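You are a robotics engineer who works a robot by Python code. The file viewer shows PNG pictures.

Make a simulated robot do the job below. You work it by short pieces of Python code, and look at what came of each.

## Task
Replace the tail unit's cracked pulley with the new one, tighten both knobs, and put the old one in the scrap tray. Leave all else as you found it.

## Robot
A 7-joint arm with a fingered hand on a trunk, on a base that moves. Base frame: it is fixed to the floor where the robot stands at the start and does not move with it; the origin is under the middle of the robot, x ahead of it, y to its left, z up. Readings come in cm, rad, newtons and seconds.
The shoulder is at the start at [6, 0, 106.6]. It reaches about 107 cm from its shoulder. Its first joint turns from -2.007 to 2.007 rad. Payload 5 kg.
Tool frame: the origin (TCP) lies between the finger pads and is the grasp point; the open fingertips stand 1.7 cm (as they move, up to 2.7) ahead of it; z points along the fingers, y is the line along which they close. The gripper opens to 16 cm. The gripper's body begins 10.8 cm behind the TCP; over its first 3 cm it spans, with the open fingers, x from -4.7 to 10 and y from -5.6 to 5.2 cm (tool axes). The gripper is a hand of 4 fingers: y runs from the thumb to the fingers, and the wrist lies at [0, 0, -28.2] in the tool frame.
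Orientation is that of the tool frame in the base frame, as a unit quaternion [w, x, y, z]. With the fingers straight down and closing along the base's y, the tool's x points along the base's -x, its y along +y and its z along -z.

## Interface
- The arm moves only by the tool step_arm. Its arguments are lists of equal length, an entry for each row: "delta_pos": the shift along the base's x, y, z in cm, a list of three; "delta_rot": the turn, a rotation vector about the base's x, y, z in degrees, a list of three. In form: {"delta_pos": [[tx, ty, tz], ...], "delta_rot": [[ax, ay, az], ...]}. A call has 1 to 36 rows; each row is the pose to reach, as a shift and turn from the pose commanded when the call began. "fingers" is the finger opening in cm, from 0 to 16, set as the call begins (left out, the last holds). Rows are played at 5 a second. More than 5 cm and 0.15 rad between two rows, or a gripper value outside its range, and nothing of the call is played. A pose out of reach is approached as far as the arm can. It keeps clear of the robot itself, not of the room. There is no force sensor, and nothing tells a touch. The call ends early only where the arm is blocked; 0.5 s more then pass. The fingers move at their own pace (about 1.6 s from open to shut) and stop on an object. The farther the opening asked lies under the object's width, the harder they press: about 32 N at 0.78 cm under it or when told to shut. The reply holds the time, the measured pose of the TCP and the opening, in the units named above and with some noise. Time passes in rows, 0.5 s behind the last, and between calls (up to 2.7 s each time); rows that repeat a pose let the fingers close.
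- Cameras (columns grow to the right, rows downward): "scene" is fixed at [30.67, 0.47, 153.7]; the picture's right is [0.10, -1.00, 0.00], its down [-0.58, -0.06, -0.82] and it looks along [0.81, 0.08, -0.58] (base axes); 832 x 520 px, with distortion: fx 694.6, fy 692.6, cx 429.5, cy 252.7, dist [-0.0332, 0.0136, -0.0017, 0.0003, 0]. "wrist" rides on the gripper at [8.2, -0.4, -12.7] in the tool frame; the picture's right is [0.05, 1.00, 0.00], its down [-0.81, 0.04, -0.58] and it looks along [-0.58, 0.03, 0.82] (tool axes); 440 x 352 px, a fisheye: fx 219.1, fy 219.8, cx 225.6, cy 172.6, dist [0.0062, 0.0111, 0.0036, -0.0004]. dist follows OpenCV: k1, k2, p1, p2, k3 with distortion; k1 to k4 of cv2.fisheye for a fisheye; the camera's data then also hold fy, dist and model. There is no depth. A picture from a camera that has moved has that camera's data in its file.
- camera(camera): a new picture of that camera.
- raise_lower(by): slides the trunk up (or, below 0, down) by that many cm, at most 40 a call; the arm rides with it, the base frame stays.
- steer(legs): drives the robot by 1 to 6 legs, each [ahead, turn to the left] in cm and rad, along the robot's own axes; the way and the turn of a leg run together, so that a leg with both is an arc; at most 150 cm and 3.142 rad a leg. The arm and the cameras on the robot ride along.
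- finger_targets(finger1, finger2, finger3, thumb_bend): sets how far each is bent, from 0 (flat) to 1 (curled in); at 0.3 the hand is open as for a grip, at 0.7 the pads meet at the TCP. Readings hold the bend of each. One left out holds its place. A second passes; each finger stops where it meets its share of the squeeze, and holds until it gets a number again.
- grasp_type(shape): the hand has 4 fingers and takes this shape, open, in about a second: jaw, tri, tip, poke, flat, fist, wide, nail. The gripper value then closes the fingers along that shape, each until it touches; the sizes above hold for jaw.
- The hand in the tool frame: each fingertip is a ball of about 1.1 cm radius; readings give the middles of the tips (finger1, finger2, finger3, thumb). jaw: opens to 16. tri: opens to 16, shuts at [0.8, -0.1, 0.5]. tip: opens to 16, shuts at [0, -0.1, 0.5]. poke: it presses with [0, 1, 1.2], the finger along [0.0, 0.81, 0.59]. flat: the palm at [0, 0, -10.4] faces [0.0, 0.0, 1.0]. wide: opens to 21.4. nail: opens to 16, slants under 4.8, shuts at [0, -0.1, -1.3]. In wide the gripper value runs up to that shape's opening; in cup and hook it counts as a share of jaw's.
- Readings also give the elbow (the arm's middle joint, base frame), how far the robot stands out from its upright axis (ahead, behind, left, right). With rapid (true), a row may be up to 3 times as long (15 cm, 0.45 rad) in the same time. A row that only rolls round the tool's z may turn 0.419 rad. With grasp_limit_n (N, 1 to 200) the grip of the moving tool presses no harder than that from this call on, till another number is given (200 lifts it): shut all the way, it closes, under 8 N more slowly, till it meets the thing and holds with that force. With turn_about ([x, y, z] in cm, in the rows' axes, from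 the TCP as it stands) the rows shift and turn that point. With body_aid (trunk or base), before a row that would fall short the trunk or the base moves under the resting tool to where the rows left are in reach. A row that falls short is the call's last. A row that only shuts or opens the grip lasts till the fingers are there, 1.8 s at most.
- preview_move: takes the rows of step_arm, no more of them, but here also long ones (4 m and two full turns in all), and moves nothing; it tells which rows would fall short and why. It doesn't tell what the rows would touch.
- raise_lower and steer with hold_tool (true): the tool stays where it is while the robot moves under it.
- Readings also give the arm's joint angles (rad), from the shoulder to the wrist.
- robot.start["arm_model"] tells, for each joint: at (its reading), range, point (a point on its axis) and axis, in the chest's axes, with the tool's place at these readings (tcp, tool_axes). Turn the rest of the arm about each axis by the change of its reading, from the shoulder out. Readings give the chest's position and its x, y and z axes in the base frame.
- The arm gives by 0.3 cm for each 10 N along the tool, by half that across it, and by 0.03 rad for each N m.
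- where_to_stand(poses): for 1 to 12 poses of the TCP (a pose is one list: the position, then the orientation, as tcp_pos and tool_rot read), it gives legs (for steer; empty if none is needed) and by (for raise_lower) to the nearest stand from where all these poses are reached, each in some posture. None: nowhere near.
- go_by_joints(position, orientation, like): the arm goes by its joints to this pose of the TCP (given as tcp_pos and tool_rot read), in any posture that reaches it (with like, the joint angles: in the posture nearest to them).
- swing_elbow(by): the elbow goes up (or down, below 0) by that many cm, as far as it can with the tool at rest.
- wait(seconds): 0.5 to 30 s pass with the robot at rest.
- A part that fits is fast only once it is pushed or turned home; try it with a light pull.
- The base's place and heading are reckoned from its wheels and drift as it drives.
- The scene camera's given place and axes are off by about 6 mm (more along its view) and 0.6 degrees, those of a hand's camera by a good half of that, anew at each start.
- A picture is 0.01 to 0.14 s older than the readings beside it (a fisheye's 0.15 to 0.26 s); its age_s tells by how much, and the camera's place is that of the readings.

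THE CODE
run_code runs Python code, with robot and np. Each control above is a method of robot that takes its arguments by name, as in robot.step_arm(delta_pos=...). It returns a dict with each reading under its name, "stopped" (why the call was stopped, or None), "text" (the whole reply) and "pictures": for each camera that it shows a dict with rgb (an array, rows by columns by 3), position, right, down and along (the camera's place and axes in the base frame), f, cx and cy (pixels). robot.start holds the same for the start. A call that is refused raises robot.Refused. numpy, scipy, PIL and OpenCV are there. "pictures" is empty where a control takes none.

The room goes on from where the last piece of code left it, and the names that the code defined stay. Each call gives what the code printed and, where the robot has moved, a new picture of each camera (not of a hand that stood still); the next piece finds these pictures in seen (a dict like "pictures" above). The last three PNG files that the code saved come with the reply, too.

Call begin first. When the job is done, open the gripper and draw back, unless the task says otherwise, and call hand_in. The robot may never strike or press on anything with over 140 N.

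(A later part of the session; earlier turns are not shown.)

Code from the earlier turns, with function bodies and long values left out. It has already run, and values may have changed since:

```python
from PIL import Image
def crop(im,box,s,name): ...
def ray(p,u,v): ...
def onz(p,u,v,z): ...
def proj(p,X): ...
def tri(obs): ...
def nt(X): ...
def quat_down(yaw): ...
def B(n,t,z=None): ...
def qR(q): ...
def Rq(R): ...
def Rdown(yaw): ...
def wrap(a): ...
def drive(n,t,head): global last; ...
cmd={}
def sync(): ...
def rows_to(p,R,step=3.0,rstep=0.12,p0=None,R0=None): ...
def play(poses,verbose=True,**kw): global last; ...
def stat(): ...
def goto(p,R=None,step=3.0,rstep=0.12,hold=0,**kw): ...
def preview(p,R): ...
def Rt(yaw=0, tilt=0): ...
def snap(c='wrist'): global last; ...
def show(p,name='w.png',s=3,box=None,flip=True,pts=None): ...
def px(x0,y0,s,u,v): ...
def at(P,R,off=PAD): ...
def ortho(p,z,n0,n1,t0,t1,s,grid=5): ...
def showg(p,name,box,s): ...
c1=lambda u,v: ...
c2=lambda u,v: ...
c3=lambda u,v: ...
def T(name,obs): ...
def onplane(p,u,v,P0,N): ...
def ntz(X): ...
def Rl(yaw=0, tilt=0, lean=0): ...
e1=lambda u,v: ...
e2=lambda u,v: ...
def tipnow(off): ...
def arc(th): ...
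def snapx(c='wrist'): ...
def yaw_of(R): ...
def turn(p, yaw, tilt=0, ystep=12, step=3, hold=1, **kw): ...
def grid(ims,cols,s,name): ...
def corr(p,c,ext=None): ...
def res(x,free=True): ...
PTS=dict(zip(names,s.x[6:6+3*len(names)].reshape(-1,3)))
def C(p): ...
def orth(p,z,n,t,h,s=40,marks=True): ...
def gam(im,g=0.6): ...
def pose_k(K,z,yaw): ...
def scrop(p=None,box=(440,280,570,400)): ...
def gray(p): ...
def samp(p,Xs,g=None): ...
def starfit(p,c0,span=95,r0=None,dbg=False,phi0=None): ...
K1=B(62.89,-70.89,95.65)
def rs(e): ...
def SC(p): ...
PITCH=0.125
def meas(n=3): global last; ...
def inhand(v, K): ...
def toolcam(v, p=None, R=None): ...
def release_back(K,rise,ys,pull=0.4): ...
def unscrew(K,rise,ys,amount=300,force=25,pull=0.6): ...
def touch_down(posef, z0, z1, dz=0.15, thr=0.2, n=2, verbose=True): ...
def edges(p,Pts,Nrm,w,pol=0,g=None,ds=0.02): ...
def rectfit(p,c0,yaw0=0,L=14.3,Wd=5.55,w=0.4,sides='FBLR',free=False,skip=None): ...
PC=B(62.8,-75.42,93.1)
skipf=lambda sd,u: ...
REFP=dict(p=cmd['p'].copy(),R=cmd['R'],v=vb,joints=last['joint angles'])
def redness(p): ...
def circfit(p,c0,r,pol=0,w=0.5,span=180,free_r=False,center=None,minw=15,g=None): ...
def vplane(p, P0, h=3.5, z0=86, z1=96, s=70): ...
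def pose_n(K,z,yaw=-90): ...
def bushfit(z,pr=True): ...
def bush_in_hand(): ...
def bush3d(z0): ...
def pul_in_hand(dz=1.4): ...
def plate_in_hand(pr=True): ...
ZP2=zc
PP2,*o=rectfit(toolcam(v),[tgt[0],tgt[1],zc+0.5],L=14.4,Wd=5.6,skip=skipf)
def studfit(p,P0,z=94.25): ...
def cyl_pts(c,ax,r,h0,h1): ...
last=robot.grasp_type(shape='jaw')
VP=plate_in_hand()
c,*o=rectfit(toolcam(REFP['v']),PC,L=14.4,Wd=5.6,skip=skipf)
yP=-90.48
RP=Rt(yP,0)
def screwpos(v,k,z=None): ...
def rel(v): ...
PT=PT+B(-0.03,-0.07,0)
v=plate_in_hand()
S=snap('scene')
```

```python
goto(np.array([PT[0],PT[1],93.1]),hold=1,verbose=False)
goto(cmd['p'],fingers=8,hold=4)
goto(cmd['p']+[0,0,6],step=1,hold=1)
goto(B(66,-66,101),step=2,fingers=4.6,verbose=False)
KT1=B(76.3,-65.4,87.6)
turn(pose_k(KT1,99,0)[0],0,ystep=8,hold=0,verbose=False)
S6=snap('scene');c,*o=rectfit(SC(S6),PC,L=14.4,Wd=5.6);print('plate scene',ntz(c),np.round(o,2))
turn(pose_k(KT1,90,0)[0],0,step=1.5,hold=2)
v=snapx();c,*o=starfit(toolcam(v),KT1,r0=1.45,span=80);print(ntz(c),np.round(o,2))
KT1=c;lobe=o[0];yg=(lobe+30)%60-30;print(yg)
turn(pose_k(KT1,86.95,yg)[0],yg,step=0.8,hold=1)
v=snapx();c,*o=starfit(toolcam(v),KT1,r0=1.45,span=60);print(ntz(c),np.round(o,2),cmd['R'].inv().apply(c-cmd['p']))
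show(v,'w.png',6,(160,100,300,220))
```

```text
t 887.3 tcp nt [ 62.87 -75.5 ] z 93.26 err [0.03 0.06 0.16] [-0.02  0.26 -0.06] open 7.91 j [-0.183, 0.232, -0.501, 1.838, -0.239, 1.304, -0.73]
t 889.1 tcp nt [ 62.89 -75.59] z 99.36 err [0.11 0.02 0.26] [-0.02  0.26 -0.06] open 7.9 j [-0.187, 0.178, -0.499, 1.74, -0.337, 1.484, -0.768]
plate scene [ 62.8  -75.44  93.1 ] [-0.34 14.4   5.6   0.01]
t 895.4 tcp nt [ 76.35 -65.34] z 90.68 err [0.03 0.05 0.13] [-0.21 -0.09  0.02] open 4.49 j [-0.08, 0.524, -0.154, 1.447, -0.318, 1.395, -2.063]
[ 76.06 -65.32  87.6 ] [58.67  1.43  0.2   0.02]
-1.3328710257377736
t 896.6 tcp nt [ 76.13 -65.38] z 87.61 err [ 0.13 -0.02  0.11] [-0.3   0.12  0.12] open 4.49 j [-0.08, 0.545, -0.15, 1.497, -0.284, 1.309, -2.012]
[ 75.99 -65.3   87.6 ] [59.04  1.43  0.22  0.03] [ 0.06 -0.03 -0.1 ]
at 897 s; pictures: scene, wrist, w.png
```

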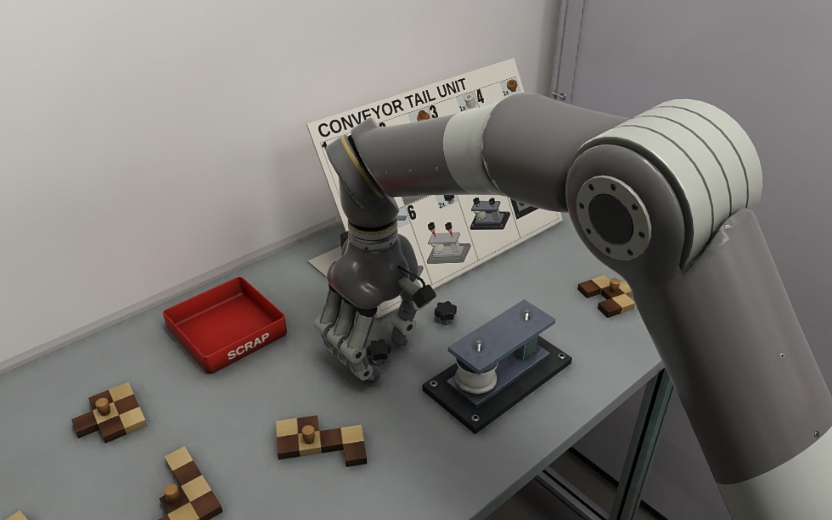

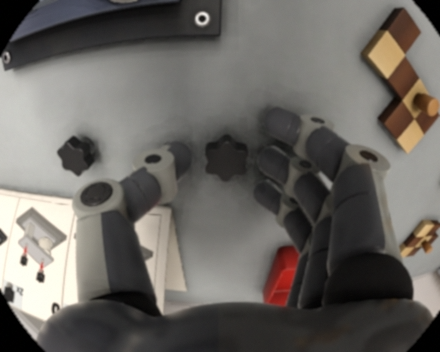

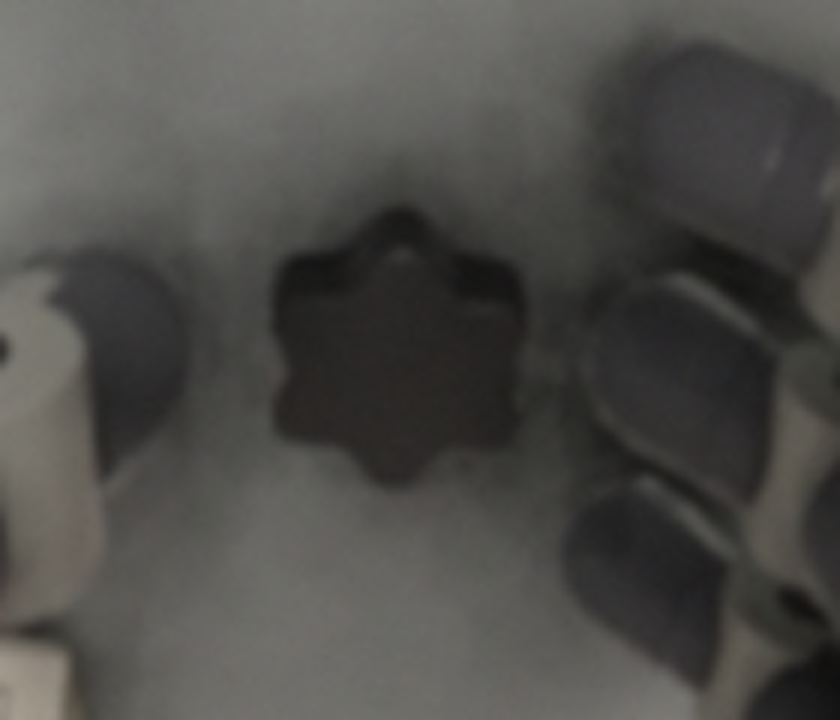

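```python
goto(cmd['p']+B(-0.03,0.12,-0.05),hold=1,verbose=False)
goto(cmd['p'],fingers=1.8,grasp_limit_n=25,hold=6);print(last['fingertips'])
def knob_in_hand(pr=True):
    v=snapx();c,*o=starfit(toolcam(v),cmd['p']+[0,0,0.05],r0=1.45,span=55);loc=cmd['R'].inv().apply(c-cmd['p'])
    v['loc']=loc;v['c']=c;v['dl']=(o[0]-cmd['yaw']+30)%60-30
    if pr: print('knob',ntz(c),'tool',loc,'dlobe %.1f'%v['dl'],round(o[3],3))
    return v
v=knob_in_hand()
goto(cmd['p']+[0,0,1.5],step=0.4,hold=1,verbose=False);v=knob_in_hand()
goto(pose_k(KT1,99,yg)[0],step=1.5,verbose=False)
turn(pose_k(K1,99,-90)[0],-90,ystep=6,step=1.2,hold=2);v=knob_in_hand()
S=snap('scene');print(meas())
show(v,'w.png',8,(180,95,270,195));show(dict(S,rgb=gam(S['rgb'])),'s.png',12,(450,295,510,365))
```

```text
t 899.5 tcp nt [ 76.02 -65.01] z 87.52 err [-0.11  0.09  0.07] [-0.26  0.02  0.12] open 2.05 j [-0.082, 0.543, -0.148, 1.501, -0.283, 1.306, -2.009]
[[2.96, 1.71, 0.53], [-0.01, 2.45, 0.7], [-2.98, 1.65, 0.48], [0.06, -2.34, 0.36]]
knob [ 76.38 -64.73  87.5 ] tool [-0.34  0.43 -0.05] dlobe -0.6 0.025
knob [ 76.2  -64.99  89.  ] tool [-0.17  0.17 -0.05] dlobe 1.0 0.021
t 907.0 tcp nt [ 62.89 -71.06] z 99.58 err [ 0.09 -0.15  0.03] [ 0.09  0.21 -0.03] open 2.01 j [-0.225, 0.147, -0.426, 1.763, -0.363, 1.482, -0.66]
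knob [ 63.07 -71.03  99.6 ] tool [-0.14  0.13 -0.05] dlobe 1.8 0.006
[-0.05 -0.16  0.03]
at 908 s; pictures: scene, wrist, w.png, s.png
```

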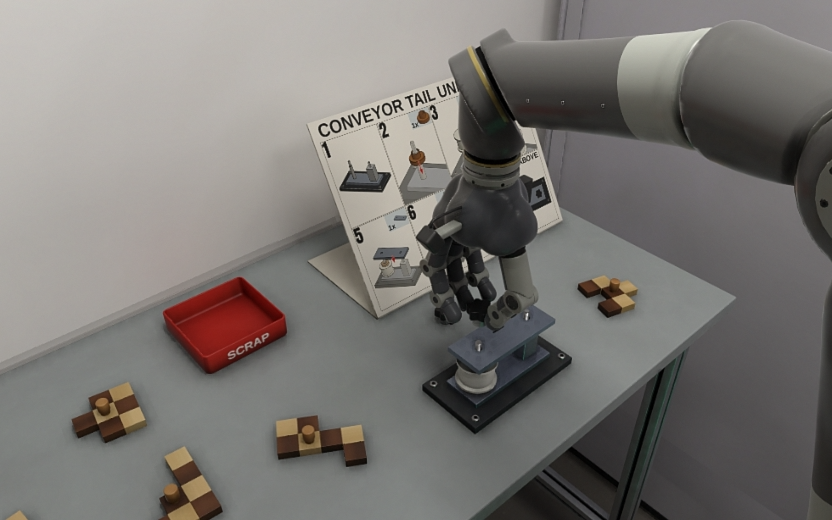

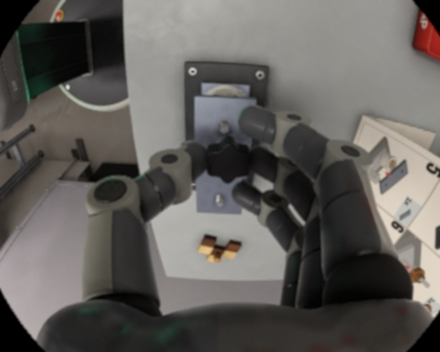

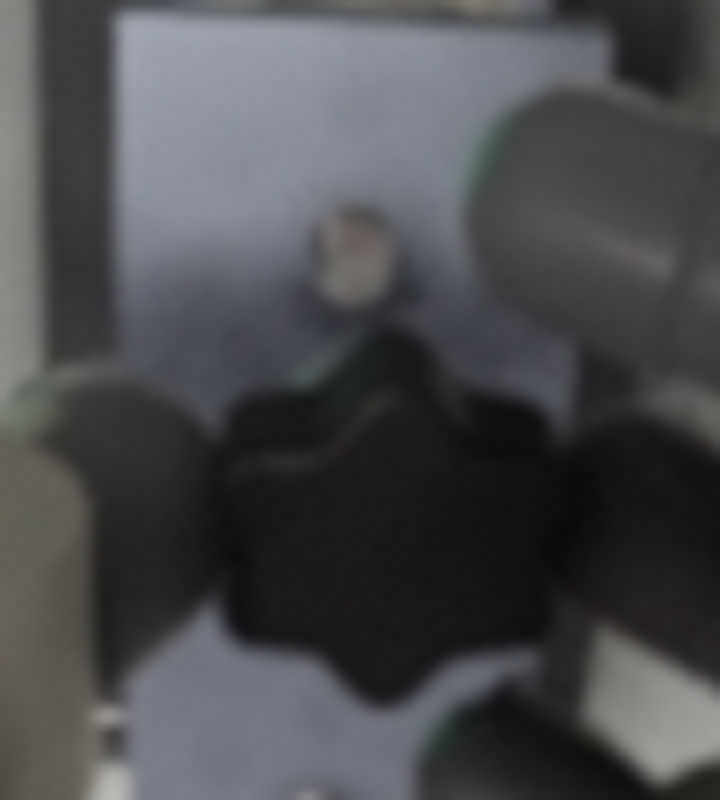

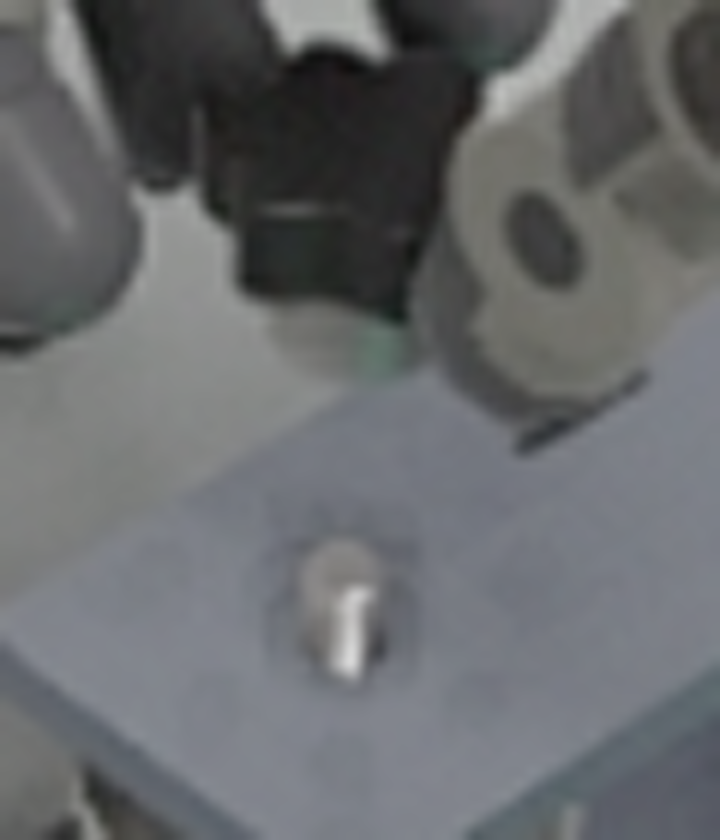

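```python
st=onz(toolcam(v),*px(180,95,8,354,277),94.25);print('stud',ntz(st),ntz(circfit(toolcam(v),st,0.38,pol=-1,w=0.25,span=100,minw=10)[0]))
PADK=np.array([-0.03,0.12,0.55])
def pose_kk(K,z,yaw,off=None):
    return at([K[0],K[1],z],Rt(yaw,0),PADK if off is None else off)
KA=B(62.80,-70.83,0)
goto(pose_kk(KA,96.7,-90),step=0.4,hold=2);print(meas());v=knob_in_hand()
S=snap('scene')
def vp2(S,P0,z0=92.5,z1=98.5): return vplane(SC(S),P0.copy(),h=3,z0=z0,z1=z1,s=120)
im1=vp2(S,B(62.87,-70.9,0))
turn(pose_kk(KA,96.7,0),0,ystep=10,hold=2);print(meas());v=knob_in_hand()
S=snap('scene');im2=vp2(S,B(62.87,-70.9,0))
grid([im1,im2],2,1,'s.png')
```

```text
stud [ 62.77 -70.77  94.25] [ 62.78 -70.73  94.25]
t 909.7 tcp nt [ 62.64 -70.83] z 97.33 err [-0.01 -0.06  0.08] [0.09 0.21 0.07] open 2.03 j [-0.223, 0.154, -0.421, 1.812, -0.332, 1.408, -0.635]
[-0.04 -0.03  0.08]
knob [ 62.79 -70.94  97.3 ] tool [-0.14  0.11 -0.05] dlobe 1.7 0.011
t 912.9 tcp nt [ 62.85 -70.92] z 97.43 err [0.03 0.08 0.18] [ 0.06  0.15 -0.08] open 2.03 j [-0.082, 0.15, -0.267, 1.808, -0.36, 1.41, -2.182]
[0.08 0.03 0.18]
knob [ 62.91 -70.83  97.3 ] tool [-0.14  0.12 -0.05] dlobe 1.6 0.006
at 914 s; pictures: scene, wrist, s.png
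```

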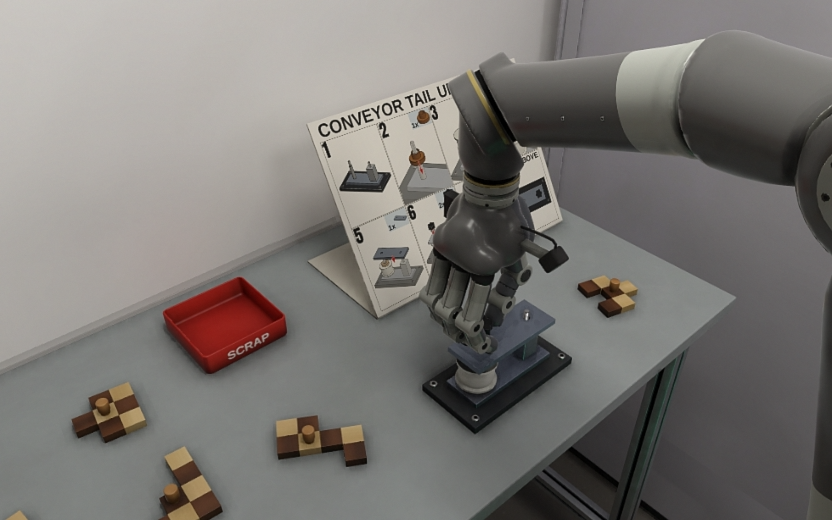

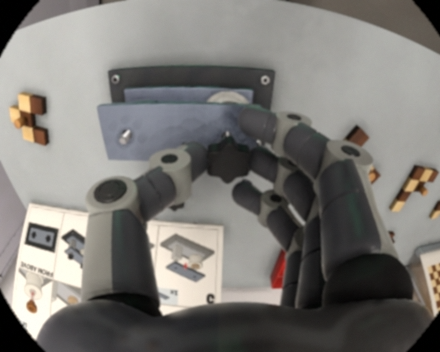

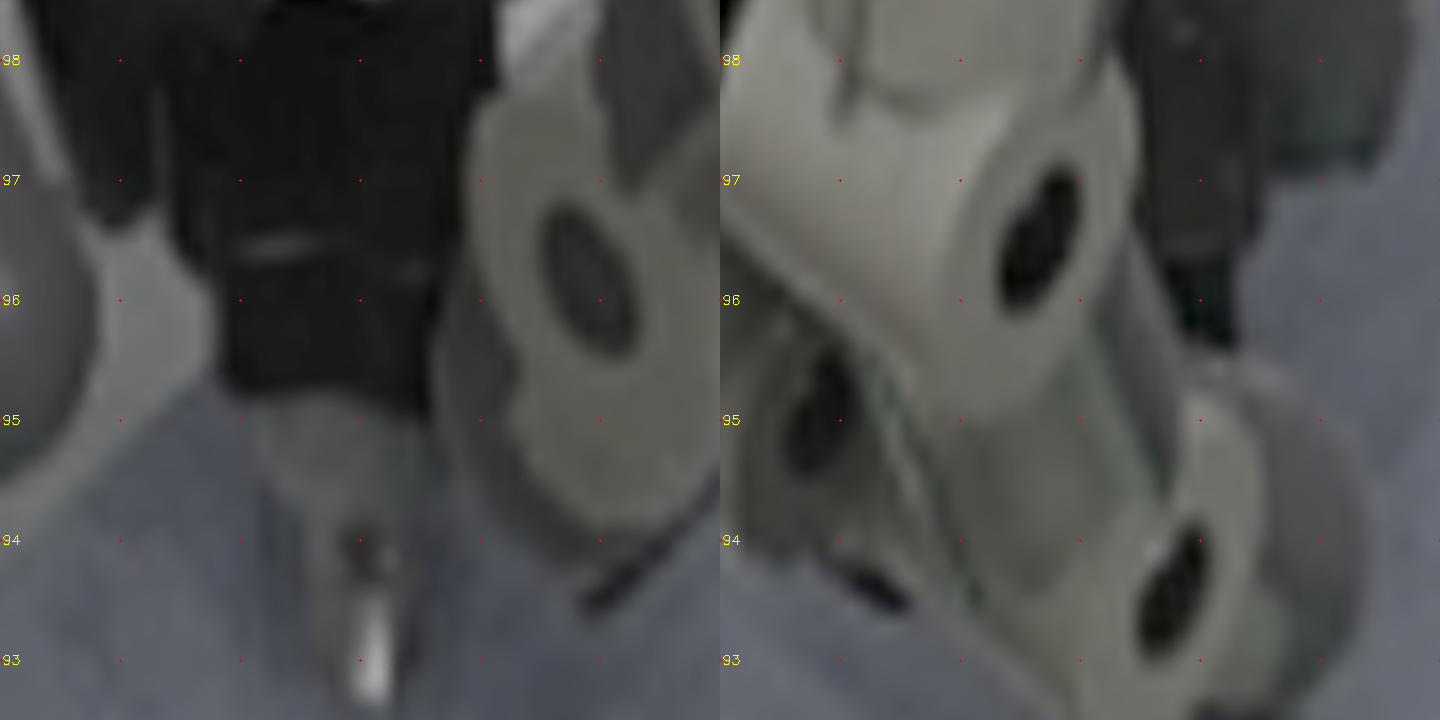

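```python
turn(pose_kk(KA,96.7,-90),-90,ystep=10,hold=1);print(meas())
zc=touch_down(lambda z:pose_kk(KA,z,-90),96.5,94.9,dz=0.15,thr=0.25)
v=knob_in_hand();S=snap('scene')
grid([vp2(S,B(62.87,-70.9,0),91.5,97.5)],1,1,'s.png');show(v,'w.png',8,(180,115,270,195))
```

```text
t 916.0 tcp nt [ 62.66 -70.82] z 97.28 err [ 0.   -0.03  0.03] [-0.17  0.19 -0.29] open 2.03 j [-0.246, 0.157, -0.447, 1.81, -0.33, 1.414, -0.635]
[-0.02 -0.06  0.03]
contact: cmd 95.15 stop 95.41 e0 0.12 [ 0.07 -0.13  0.38] [(96.35, np.float64(0.04)), (96.2, np.float64(0.06)), (96.05, np.float64(0.07)), (95.9, np.float64(-0.06)), (95.75, np.float64(-0.03)), (95.6, np.float64(0.04)), (95.45, np.float64(-0.05)), (95.3, np.float64(0.08)), (95.15, np.float64(0.26))]
knob [ 62.75 -70.98  95.75] tool [-0.18  0.07 -0.05] dlobe 0.1 0.015
at 928 s; pictures: scene, wrist, s.png, w.png
```

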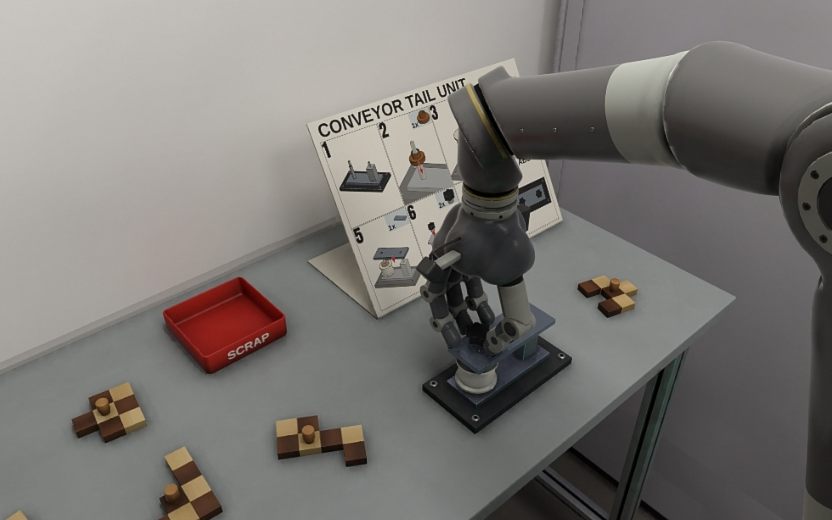

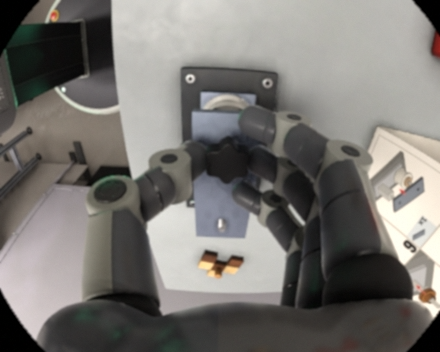

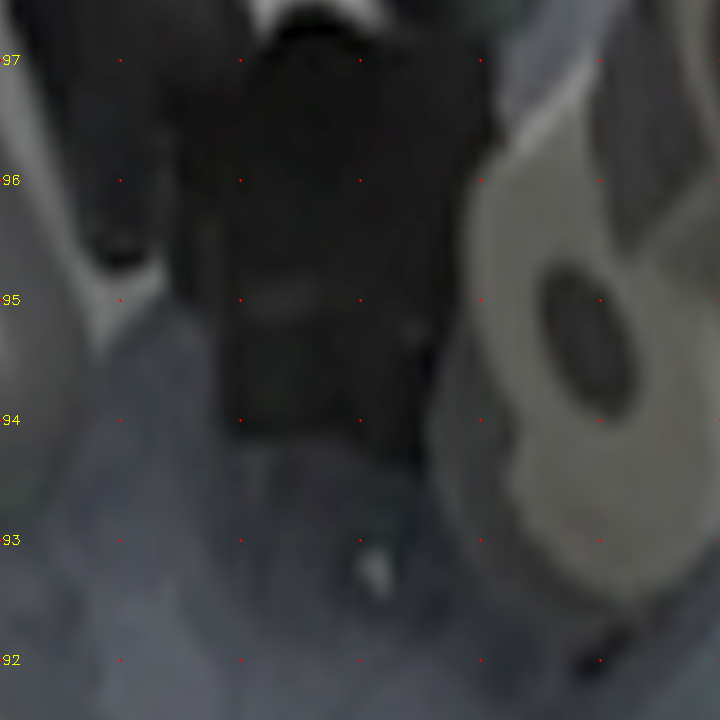

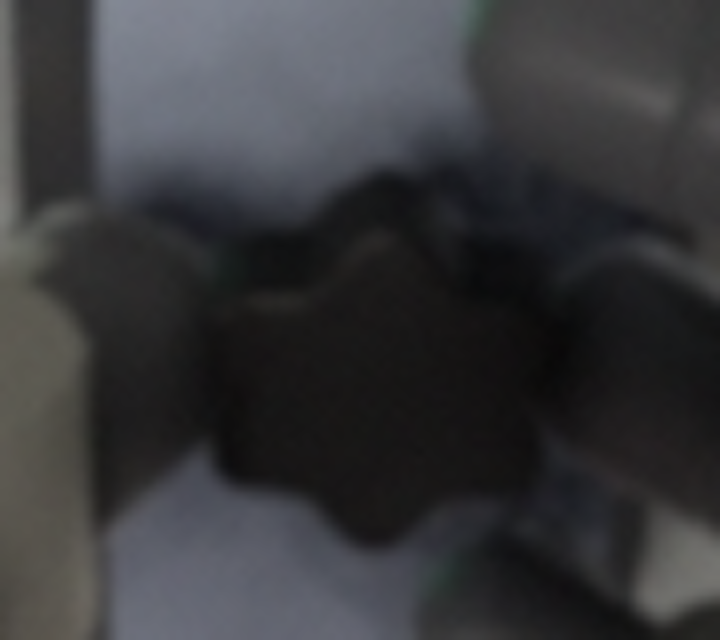

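```python
KA=B(62.84,-70.87,0);PADK=np.array([-0.04,0.10,0.55])
turn(pose_kk(KA,95.3,25),25,ystep=8,hold=1);print(meas(2));v=knob_in_hand()
for k in range(1,4):
    yw=25-100*k
    turn(pose_kk(KA,95.28-0.035*k,yw),yw,ystep=8,hold=0,verbose=False);print(yw,meas(2),last['fingertips'][1::2]);v=knob_in_hand()
e0=meas(2)
goto(cmd['p']+[0,0,0.7],step=0.2,hold=1,verbose=False);e1=meas(2);print('UP',0.7+e1[2]-e0[2],e0,e1);v=knob_in_hand()
goto(cmd['p']-[0,0,0.55],step=0.2,hold=1,verbose=False);print(meas(2),last['joint angles'])
```

```text
t 931.6 tcp nt [ 62.86 -71.01] z 95.74 err [ 0.03 -0.01 -0.11] [-0.16  0.03 -0.04] open 2.03 j [-0.047, 0.161, -0.229, 1.829, -0.347, 1.367, -2.601]
[ 0.01 -0.03 -0.11]
knob [ 63.01 -70.76  95.9 ] tool [-0.24  0.13 -0.05] dlobe 7.0 0.014
-75 [-0.   -0.08  0.06] [[-0.01, 2.45, 0.7], [0.06, -2.43, 0.34]]
knob [ 62.94 -71.06  95.84] tool [-0.25  0.15 -0.05] dlobe 6.3 0.031
-175 [0.06 0.13 0.15] [[-0.01, 2.45, 0.7], [-0.05, -2.54, 0.47]]
knob [ 62.65 -70.82  95.81] tool [-0.23  0.03 -0.05] dlobe 8.5 0.01
-275 [0.06 0.12 0.21] [[-0.01, 2.45, 0.7], [0.03, -2.4, 0.52]]
knob [ 62.91 -70.68  95.77] tool [-0.24  0.05 -0.05] dlobe 8.0 0.009
UP 0.47499999999999143 [0.06 0.11 0.21] [ 0.16  0.01 -0.02]
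knob [ 62.86 -71.07  96.47] tool [ 0.16  0.06 -0.05] dlobe 8.2 0.008
[ 0.16 -0.01  0.36] [-0.585, 0.222, -0.843, 1.826, -0.215, 1.384, 2.505]
at 948 s; pictures: scene, wrist
```

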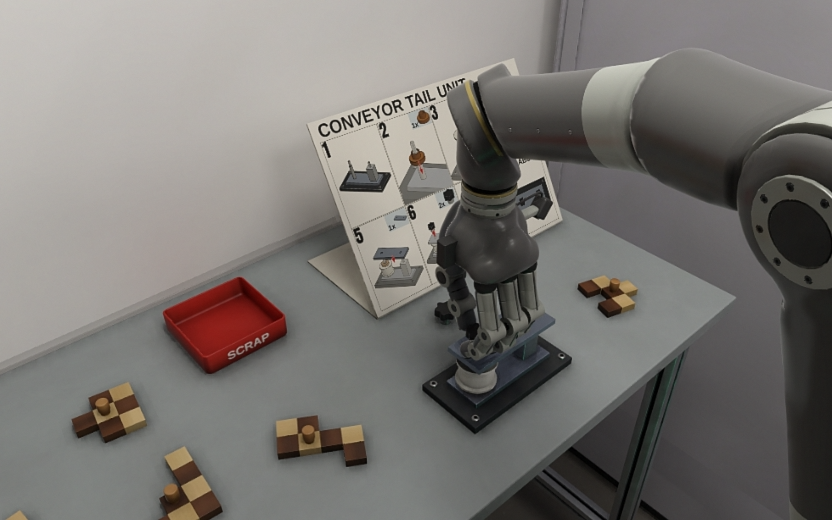

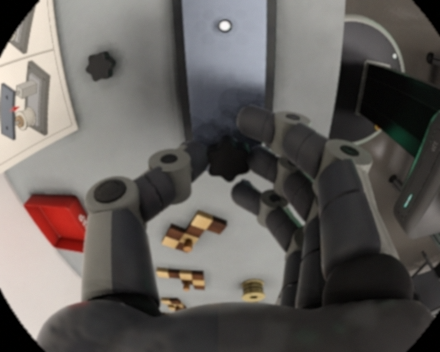

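```python
PADK=np.array([0,0.08,0.55])
def rot_err(n=2):
    global last
    es=[];ps=[]
    for i in range(n):
        last=robot.step_arm(delta_pos=[[0,0,0]],delta_rot=[[0,0,0]])
        es.append(np.degrees((qR(last['tool_rot'])*cmd['R'].inv()).as_rotvec()[2]));ps.append(last['tcp_pos'])
    return np.mean(es),ntz(np.mean(ps,0)-cmd['p'])
def scene_rise(K,rise):
    S=snap('scene');c,*o=starfit(SC(S),np.array([K[0],K[1],95.65+rise]),span=60,r0=1.45)
    d=np.array([K[0],K[1],95.65])-SC(S)['position'];u=d.copy();u[2]=0;h=np.linalg.norm(u);u/=h
    return (c-np.array([K[0],K[1],c[2]]))@u*(-d[2])/h+rise,o[0],o[3]
def regrip(K,rise,ymax=30,force=25,fingers=1.8,Ks=None):
    goto(cmd['p'],fingers=4.6,hold=3,verbose=False)
    y=cmd['yaw']
    if y<-100:
        turn(pose_k(K,95.05+rise,-90)[0],-90,ystep=20,hold=1,verbose=False)
        print('  scene rise/lobe/fit',np.round(scene_rise(Ks,rise),2))
    turn(pose_k(K,95.05+rise,ymax-30)[0],ymax-30,ystep=20,hold=1,verbose=False)
    v=snapx();c,*o=starfit(C(v),np.array([K[0],K[1],95.65+rise]),span=60,r0=1.45)
    ys=ymax-((ymax-o[0])%60)
    print('  lobe %.1f'%o[0],ntz(c),'ys %.1f'%ys,'fit',round(o[3],3))
    turn(pose_kk(K,94.95+rise,ys),ys,ystep=15,hold=0,verbose=False)
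    goto(cmd['p'],fingers=fingers,grasp_limit_n=force,hold=5,verbose=False)
    return ys
def screw(K,rise,amount,seg=100,ystep=10,lim=1.0):
    y0=cmd['yaw'];done=0
    while done<amount-1e-6:
        d=min(seg,amount-done);done+=d;r=max(rise-PITCH*done/360,0)
        turn(pose_kk(K,94.95+r,y0-done),y0-done,ystep=ystep,hold=0,verbose=False)
        er,e=rot_err(2);v=knob_in_hand(False)
        print('yaw %.0f rise %.2f twist %.2f'%(cmd['yaw'],r,er),e,'dlobe %.1f'%v['dl'],v['loc'][:2],'tips',last['fingertips'][1][1],last['fingertips'][3][1])
        if er>lim or v['dl']>12: return r,True
    return r,False
K1s=B(62.87,-70.89,0)
rise=0.38
for i in range(2):
    ys=regrip(KA,rise,Ks=K1s)
    rise,tight=screw(KA,rise,300 if ys>15 else ys+285)
    if tight:break
```

```text
scene rise/lobe/fit [ 0.38 31.24  0.01]
  lobe 32.1 [ 62.89 -70.81  96.03] ys -27.9 fit 0.016
yaw -128 rise 0.35 twist -0.36 [-0.11  0.09  0.22] dlobe 1.4 [-0.06  0.12] tips 2.49 -2.31
yaw -228 rise 0.31 twist -0.16 [0.21 0.13 0.14] dlobe 1.7 [-0.04  0.09] tips 2.49 -2.43
yaw -285 rise 0.29 twist -0.27 [0.08 0.06 0.19] dlobe 1.6 [-0.05  0.09] tips 2.49 -2.43
  scene rise/lobe/fit [ 0.31 16.66  0.01]
  lobe 15.4 [ 63.   -71.08  95.94] ys 15.4 fit 0.014
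yaw -85 rise 0.26 twist -0.11 [-0.07  0.05  0.15] dlobe 2.3 [-0.1   0.14] tips 2.57 -2.26
yaw -185 rise 0.22 twist 0.15 [0.04 0.14 0.01] dlobe 1.8 [-0.12  0.16] tips 2.57 -2.26
yaw -285 rise 0.19 twist 0.00 [ 0.11 -0.11  0.17] dlobe 1.9 [-0.1   0.14] tips 2.53 -2.26
at 985 s; pictures: scene, wrist
```

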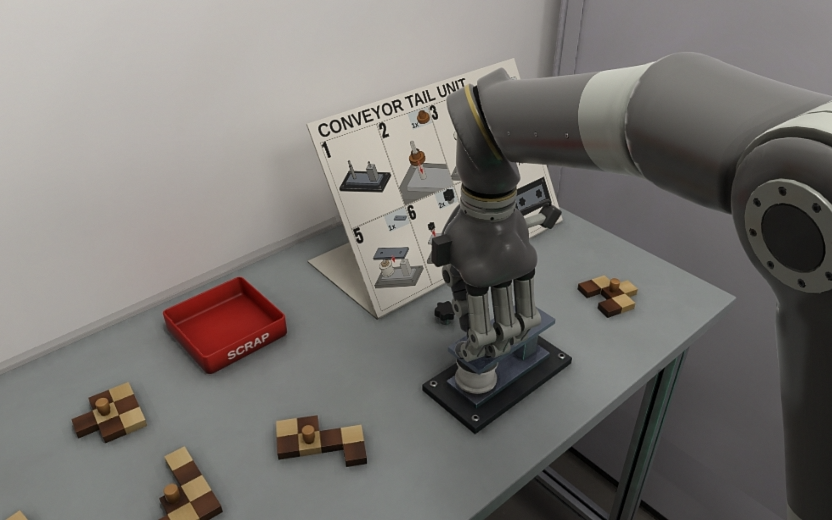

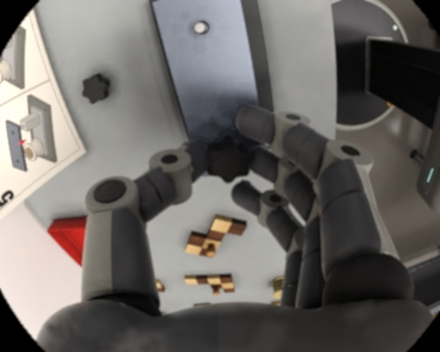

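```python
ys=regrip(KA,rise,Ks=K1s)
rise,tight=screw(KA,rise,ys+285,seg=50)
if not tight:
    ys=regrip(KA,rise,Ks=K1s)
    rise,tight=screw(KA,rise,ys+285,seg=20,ystep=7)
print(tight)
```

```text
scene rise/lobe/fit [ 0.2  17.33  0.02]
  lobe 15.0 [ 62.78 -71.03  95.84] ys 15.0 fit 0.016
yaw -35 rise 0.17 twist -0.01 [-0.04 -0.22  0.08] dlobe 2.2 [-0.05  0.21] tips 2.62 -2.21
yaw -85 rise 0.15 twist -0.16 [-0.13 -0.08  0.17] dlobe 3.2 [-0.04  0.16] tips 2.52 -2.26
yaw -135 rise 0.13 twist -0.12 [-0.13  0.13  0.21] dlobe 0.7 [-0.11  0.03] tips 2.46 -2.26
yaw -185 rise 0.12 twist -0.04 [0.09 0.12 0.11] dlobe 3.0 [-0.08  0.15] tips 2.46 -2.26
yaw -235 rise 0.10 twist -0.21 [0.09 0.15 0.11] dlobe 2.4 [-0.06  0.2 ] tips 2.49 -2.26
yaw -285 rise 0.08 twist -0.21 [ 0.09 -0.01  0.2 ] dlobe 3.4 [-0.04  0.15] tips 2.61 -2.26
yaw -285 rise 0.08 twist -0.16 [ 0.09 -0.01  0.2 ] dlobe 3.0 [-0.04  0.15] tips 2.61 -2.26
  scene rise/lobe/fit [ 0.11 17.78  0.02]
  lobe 18.4 [ 63.03 -70.81  95.73] ys 18.4 fit 0.027
yaw -2 rise 0.08 twist -0.09 [ 0.19 -0.18  0.14] dlobe -0.3 [-0.02  0.21] tips 2.56 -2.18
yaw -22 rise 0.07 twist 0.01 [-0.03 -0.26  0.05] dlobe -0.0 [-0.03  0.21] tips 2.56 -2.18
yaw -42 rise 0.06 twist -0.06 [-0.05 -0.21  0.14] dlobe 0.1 [-0.03  0.18] tips 2.56 -2.26
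yaw -62 rise 0.05 twist 0.12 [-0.14 -0.1   0.17] dlobe -0.6 [-0.04  0.18] tips 2.56 -2.26
yaw -82 rise 0.05 twist 0.08 [-0.15 -0.04  0.13] dlobe -1.0 [-0.04  0.12] tips 2.51 -2.28
yaw -102 rise 0.04 twist 0.07 [-0.16  0.03  0.12] dlobe 0.6 [-0.05  0.13] tips 2.51 -2.28
yaw -122 rise 0.03 twist 0.06 [-0.02  0.08  0.04] dlobe 6.3 [-0.07  0.01] tips 2.51 -2.28
yaw -142 rise 0.03 twist 0.09 [-0.05  0.07  0.09] dlobe 0.9 [-0.04  0.11] tips 2.51 -2.28
yaw -162 rise 0.02 twist 0.03 [-0.09  0.2   0.21] dlobe -9.2 [-0.1   0.33] tips 2.51 -2.28
yaw -182 rise 0.01 twist -0.03 [-0.05  0.2   0.2 ] dlobe 0.5 [-0.06  0.12] tips 2.51 -2.28
yaw -202 rise 0.01 twist 0.06 [0.11 0.03 0.1 ] dlobe 1.0 [-0.05  0.11] tips 2.51 -2.28
yaw -222 rise 0.00 twist -0.00 [-0.01  0.15  0.2 ] dlobe 0.6 [-0.06  0.13] tips 2.51 -2.28
yaw -242 rise 0.00 twist -0.16 [0.02 0.13 0.19] dlobe -3.3 [-0.1   0.25] tips 2.51 -2.28
yaw -262 rise 0.00 twist 0.08 [ 0.02 -0.05  0.19] dlobe 0.7 [-0.04  0.13] tips 2.51 -2.28
yaw -282 rise 0.00 twist 0.07 [ 0.02 -0.09  0.18] dlobe 1.3 [-0.04  0.13] tips 2.51 -2.28
yaw -285 rise 0.00 twist -0.06 [ 0.13 -0.04  0.16] dlobe 1.7 [-0.05  0.12] tips 2.51 -2.28
False
at 1046 s; pictures: scene, wrist
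```

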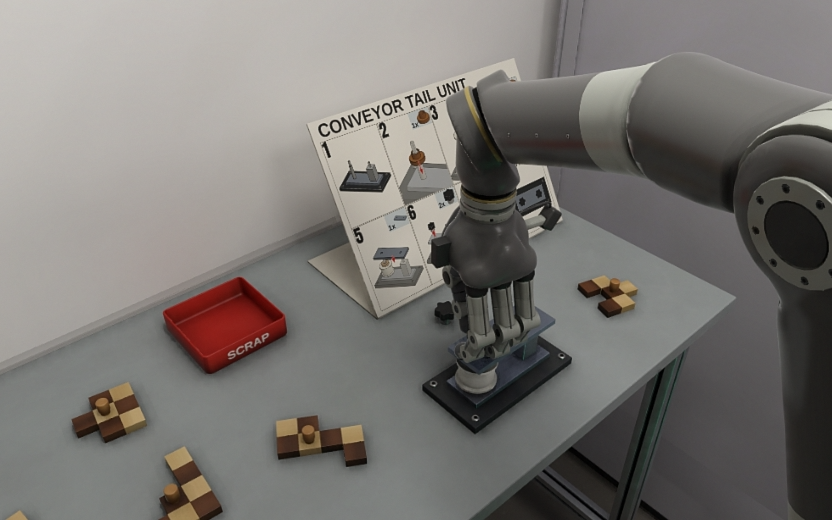

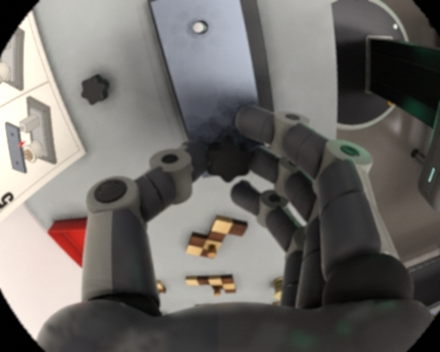

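```python
ys=regrip(KA,0.0,Ks=K1s,force=32,fingers=1.6)
rise,tight=screw(KA,0.0,160,seg=8,ystep=4,lim=0.8)
print(tight)
v=snapx();show(dict(v,rgb=gam(v['rgb'])),'w.png',8,(180,115,280,205))
```

```text
scene rise/lobe/fit [ 0.   16.28  0.01]
  lobe 10.7 [ 62.94 -70.85  95.65] ys 10.7 fit 0.039
yaw 3 rise 0.00 twist -0.01 [ 0.03 -0.22  0.07] dlobe 3.2 [-0.06  0.25] tips 2.6 -2.11
yaw -5 rise 0.00 twist 0.18 [-0.01 -0.27  0.14] dlobe 6.9 [-0.02  0.15] tips 2.59 -2.3
yaw -13 rise 0.00 twist 0.31 [-0.   -0.25  0.09] dlobe 6.6 [-0.04  0.16] tips 2.57 -2.3
yaw -21 rise 0.00 twist -0.11 [-0.01 -0.21  0.11] dlobe 8.6 [-0.04  0.11] tips 2.57 -2.3
yaw -29 rise 0.00 twist 0.31 [-0.   -0.21  0.09] dlobe 8.3 [-0.03  0.1 ] tips 2.57 -2.3
yaw -37 rise 0.00 twist 0.24 [ 0.05 -0.1  -0.  ] dlobe 8.8 [-0.03  0.09] tips 2.57 -2.32
yaw -45 rise 0.00 twist 0.33 [ 0.03 -0.08 -0.01] dlobe 9.5 [-0.02  0.09] tips 2.57 -2.48
yaw -53 rise 0.00 twist 0.18 [ 0.03 -0.08 -0.01] dlobe 9.8 [-0.04  0.15] tips 2.57 -2.48
yaw -61 rise 0.00 twist 0.42 [ 0.02 -0.03 -0.01] dlobe 7.3 [-0.04  0.16] tips 2.57 -2.48
yaw -69 rise 0.00 twist 0.69 [ 0.02 -0.02  0.  ] dlobe 1.8 [-0.06  0.29] tips 2.57 -2.48
yaw -77 rise 0.00 twist 0.69 [ 0.03 -0.04  0.  ] dlobe -24.7 [-0.05  0.69] tips 2.57 -2.48
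yaw -85 rise 0.00 twist 0.53 [ 0.01 -0.07  0.01] dlobe 15.8 [0.06 0.08] tips 2.57 -2.48
True
at 1074 s; pictures: scene, wrist, w.png
```

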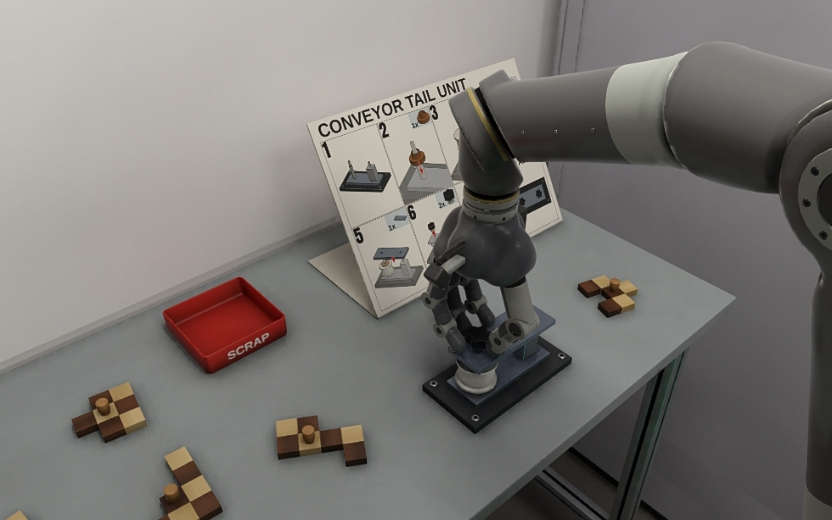

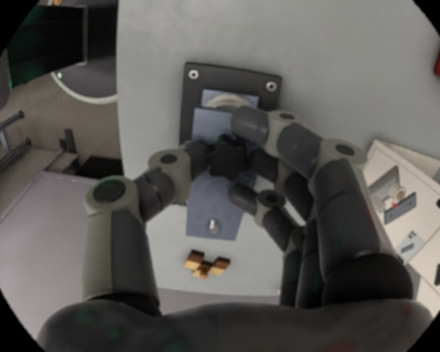

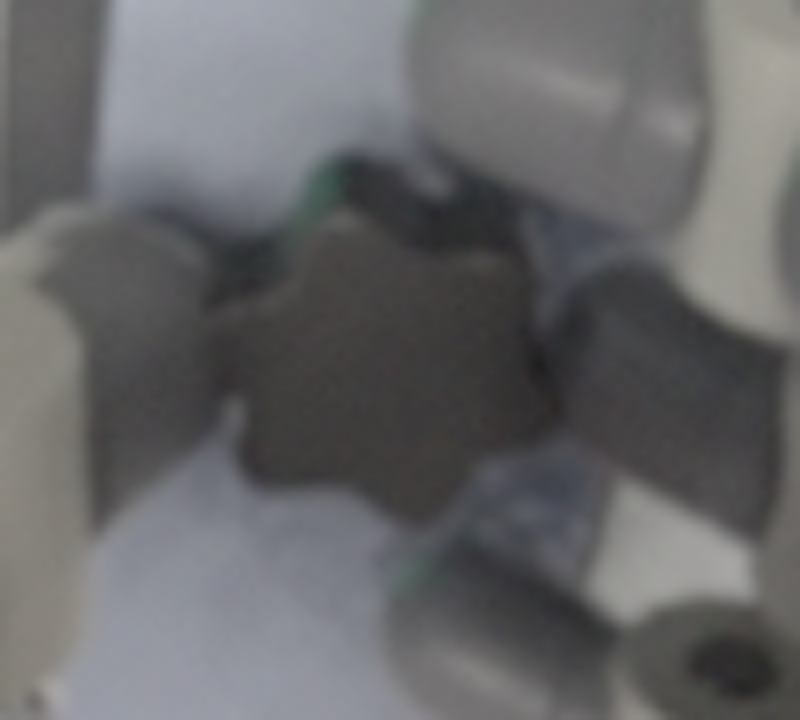

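```python
def lobe_abs(K):
    v=snapx();c,*o=starfit(toolcam(v),np.array([K[0],K[1],95.7]),r0=1.45,span=50)
    return o[0],o[3],v
ims=[]
for i in range(7):
    yw=cmd['yaw']-5
    turn(pose_kk(KA,94.95,yw),yw,ystep=2.5,hold=0,verbose=False)
    er,e=rot_err(3);lb,ft,v=lobe_abs(KA);ims.append(gam(v['rgb'][125:195,190:270]))
    print('yaw %.0f twist %.2f lobe %.1f fit %.3f'%(yw,er,lb,ft),e,last['fingertips'][1][1],last['fingertips'][3][1])
grid(ims,4,4,'w.png')
```

```text
yaw -90 twist 0.74 lobe 48.6 fit 0.016 [ 0.03 -0.12  0.16] 2.62 -2.48
yaw -95 twist 0.29 lobe 49.0 fit 0.010 [-0.01 -0.32  0.09] 2.62 -2.48
yaw -100 twist -0.04 lobe 49.5 fit 0.013 [-0.21 -0.51  0.08] 2.51 -2.48
yaw -105 twist 0.40 lobe 48.9 fit 0.011 [-0.06 -0.46  0.11] 2.42 -2.48
yaw -110 twist 0.31 lobe 48.0 fit 0.030 [-0.29 -0.67  0.2 ] 2.39 -2.48
yaw -115 twist 0.11 lobe 3.1 fit 0.094 [-0.42 -0.62 -0.01] 2.39 -2.48
yaw -120 twist -0.09 lobe 1.0 fit 0.062 [-0.46 -0.4   0.13] 2.54 -2.24
at 1085 s; pictures: scene, wrist, w.png
```

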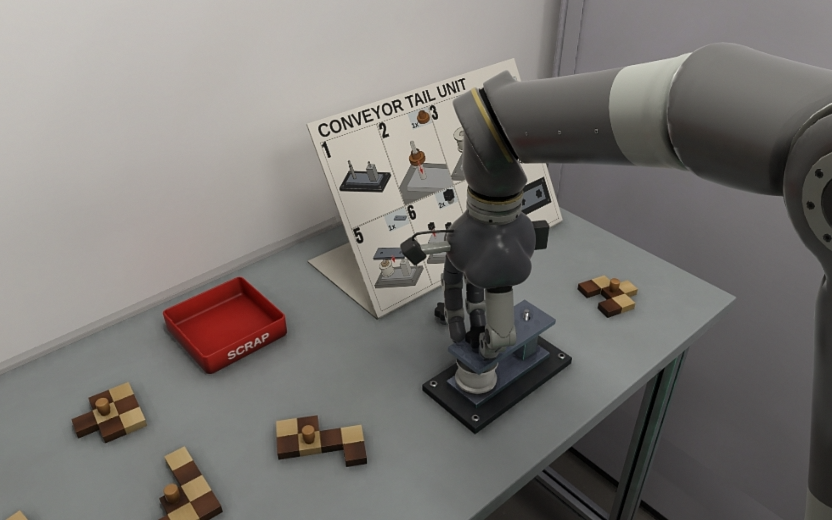

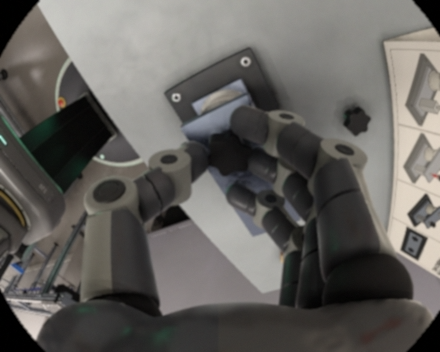

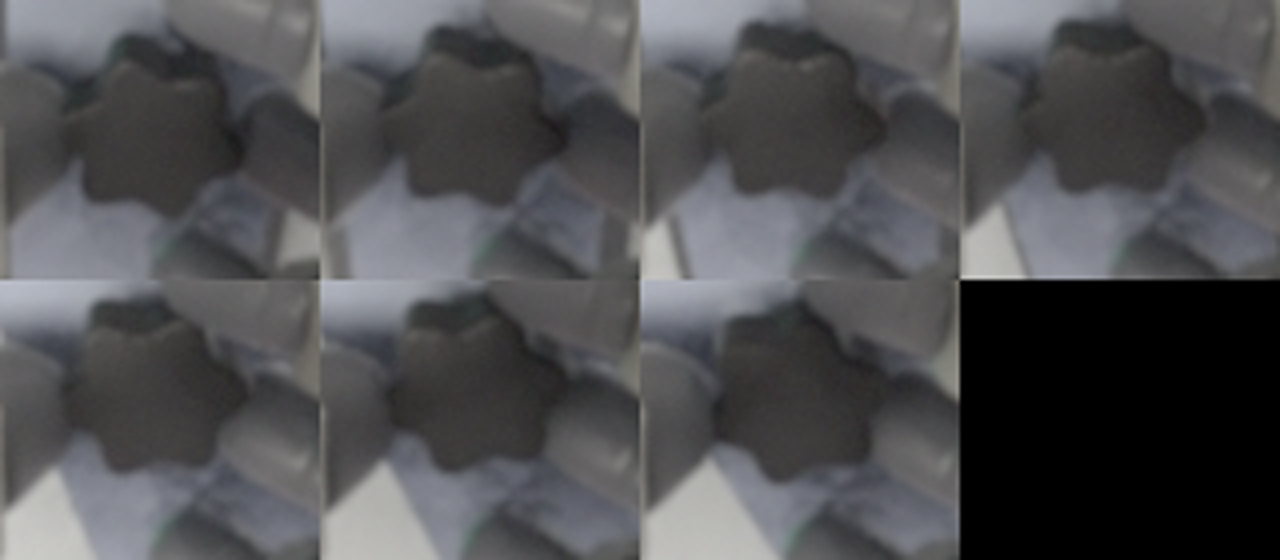

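```python
goto(cmd['p'],fingers=5,hold=4)
turn(pose_k(KA,99,-90)[0],-90,ystep=7,hold=1,verbose=False)
print('scene',np.round(scene_rise(K1s,0),2))
turn(pose_k(KA,99,-11)[0],-11,ystep=12,hold=1,verbose=False)
last=robot.grasp_type(shape='tip')
goto(cmd['p'],fingers=4.6,hold=8,verbose=False)
turn(pose_k(KA,95.0,-11.4)[0],-11.4,step=1,hold=2,verbose=False)
v=snapx();c,*o=starfit(toolcam(v),np.array([KA[0],KA[1],95.6]),r0=1.45,span=70);print(ntz(c),np.round(o,2),cmd['R'].inv().apply(c-cmd['p']),meas())
goto(cmd['p'],fingers=0,grasp_limit_n=32,hold=8);last=robot.wait(seconds=1);print(last['fingertips'],rot_err(3))
v=snapx();show(dict(v,rgb=gam(v['rgb'])),'w.png',8,(180,115,280,205))
```

```text
t 1087.1 tcp nt [ 62.82 -70.78] z 95.65 err [-0.    0.07  0.15] [ 0.18 -0.14 -0.09] open 5.01 j [-0.251, 0.171, -0.456, 1.841, -0.295, 1.351, -0.098]
scene [-0.02 49.8   0.01]
[ 62.91 -70.91  95.6 ] [49.75  1.43  0.19  0.01] [-0.07 -0.07 -0.05] [-0.06 -0.06  0.1 ]
t 1101.4 tcp nt [ 62.78 -70.84] z 95.60 err [-0.03 -0.06  0.05] [0.04 0.25 0.18] open 2.53 j [-0.087, 0.162, -0.272, 1.84, -0.328, 1.354, -1.976]
[[2.97, 9.36, 0.46], [-0.05, 2.23, 0.58], [-3.04, 9.37, 0.39], [0.01, -2.47, 0.3]] (np.float64(0.21919633991083778), array([-0.07, -0.02,  0.05]))
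at 1103 s; pictures: scene, wrist, w.png
```

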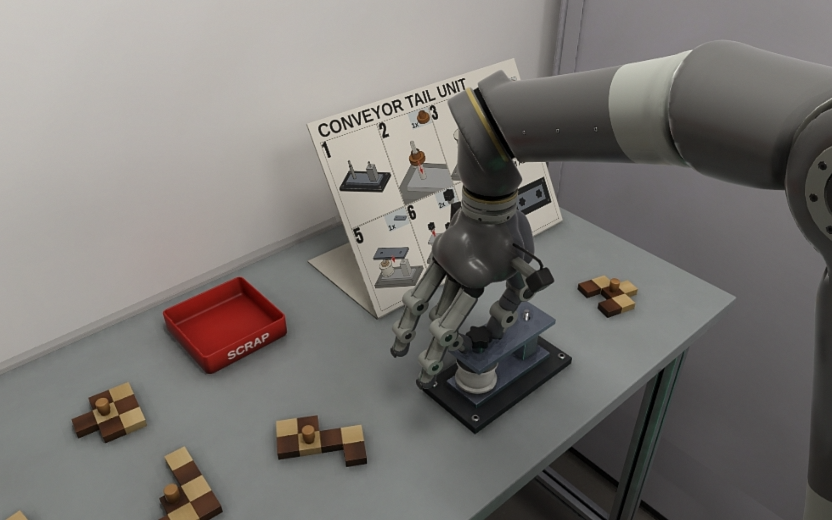

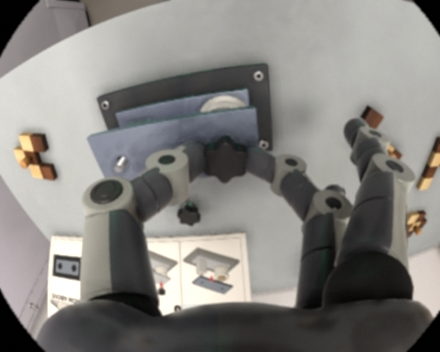

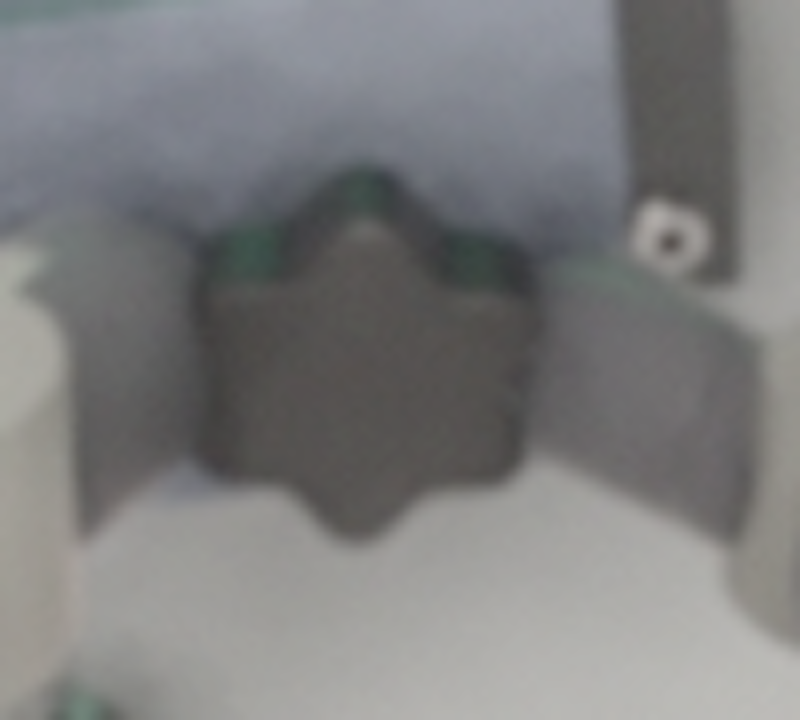

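```python
stat()
print(cmd)
```

```text
t 1103.3 tcp nt [ 62.78 -70.84] z 95.60 err [-0.03 -0.06  0.05] [0.26 0.32 0.22] open 2.53 j [-0.087, 0.162, -0.272, 1.84, -0.326, 1.354, -1.976]
{'p': array([94.62, -3.61, 95.55]), 'R': Rotation.from_matrix(array([[-0.82, -0.57,  0.  ],
                            [-0.57,  0.82,  0.  ],
                            [-0.  ,  0.  , -1.  ]])), 'yaw': -11.4}
at 1103 s; pictures: none, as the robot has not moved
```

```python
er,e=rot_err(4);lb,ft,v=lobe_abs(KA);print('start twist %.2f'%er,e,'lobe %.1f'%lb,ft)
for yw in [-15.4,-19.4,-23.4]:
    turn(pose_k(KA,95.0,yw)[0],yw,ystep=2.5,verbose=False)
    er,e=rot_err(4);lb,ft,v=lobe_abs(KA)
    print(yw,'twist %.2f'%er,e,'lobe %.1f'%lb,round(ft,3),np.round(last['fingertips'],2).tolist(), last.get('opening'))
    if np.hypot(e[0],e[1])>0.4: break
Image.fromarray(v['rgb']).resize((880,704)).save('w.png')
```

```text
start twist 0.22 [-0.07 -0.02  0.05] lobe 49.7 0.0072548977247639534
-15.4 twist 0.74 [-0.05 -0.03  0.05] lobe 48.4 0.006 [[2.97, 9.36, 0.46], [-0.05, 2.23, 0.58], [-3.04, 9.37, 0.39], [0.01, -2.47, 0.3]] 2.53
-19.4 twist 0.71 [-0.06 -0.02  0.05] lobe 45.2 0.006 [[2.97, 9.36, 0.46], [-0.05, 2.23, 0.58], [-3.04, 9.37, 0.39], [0.01, -2.47, 0.3]] 2.53
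-23.4 twist 0.70 [-0.04 -0.03  0.06] lobe 42.2 0.015 [[2.97, 9.36, 0.46], [-0.05, 2.23, 0.58], [-3.04, 9.37, 0.39], [0.01, -2.47, 0.3]] 2.53
at 1110 s; pictures: scene, wrist, w.png
```

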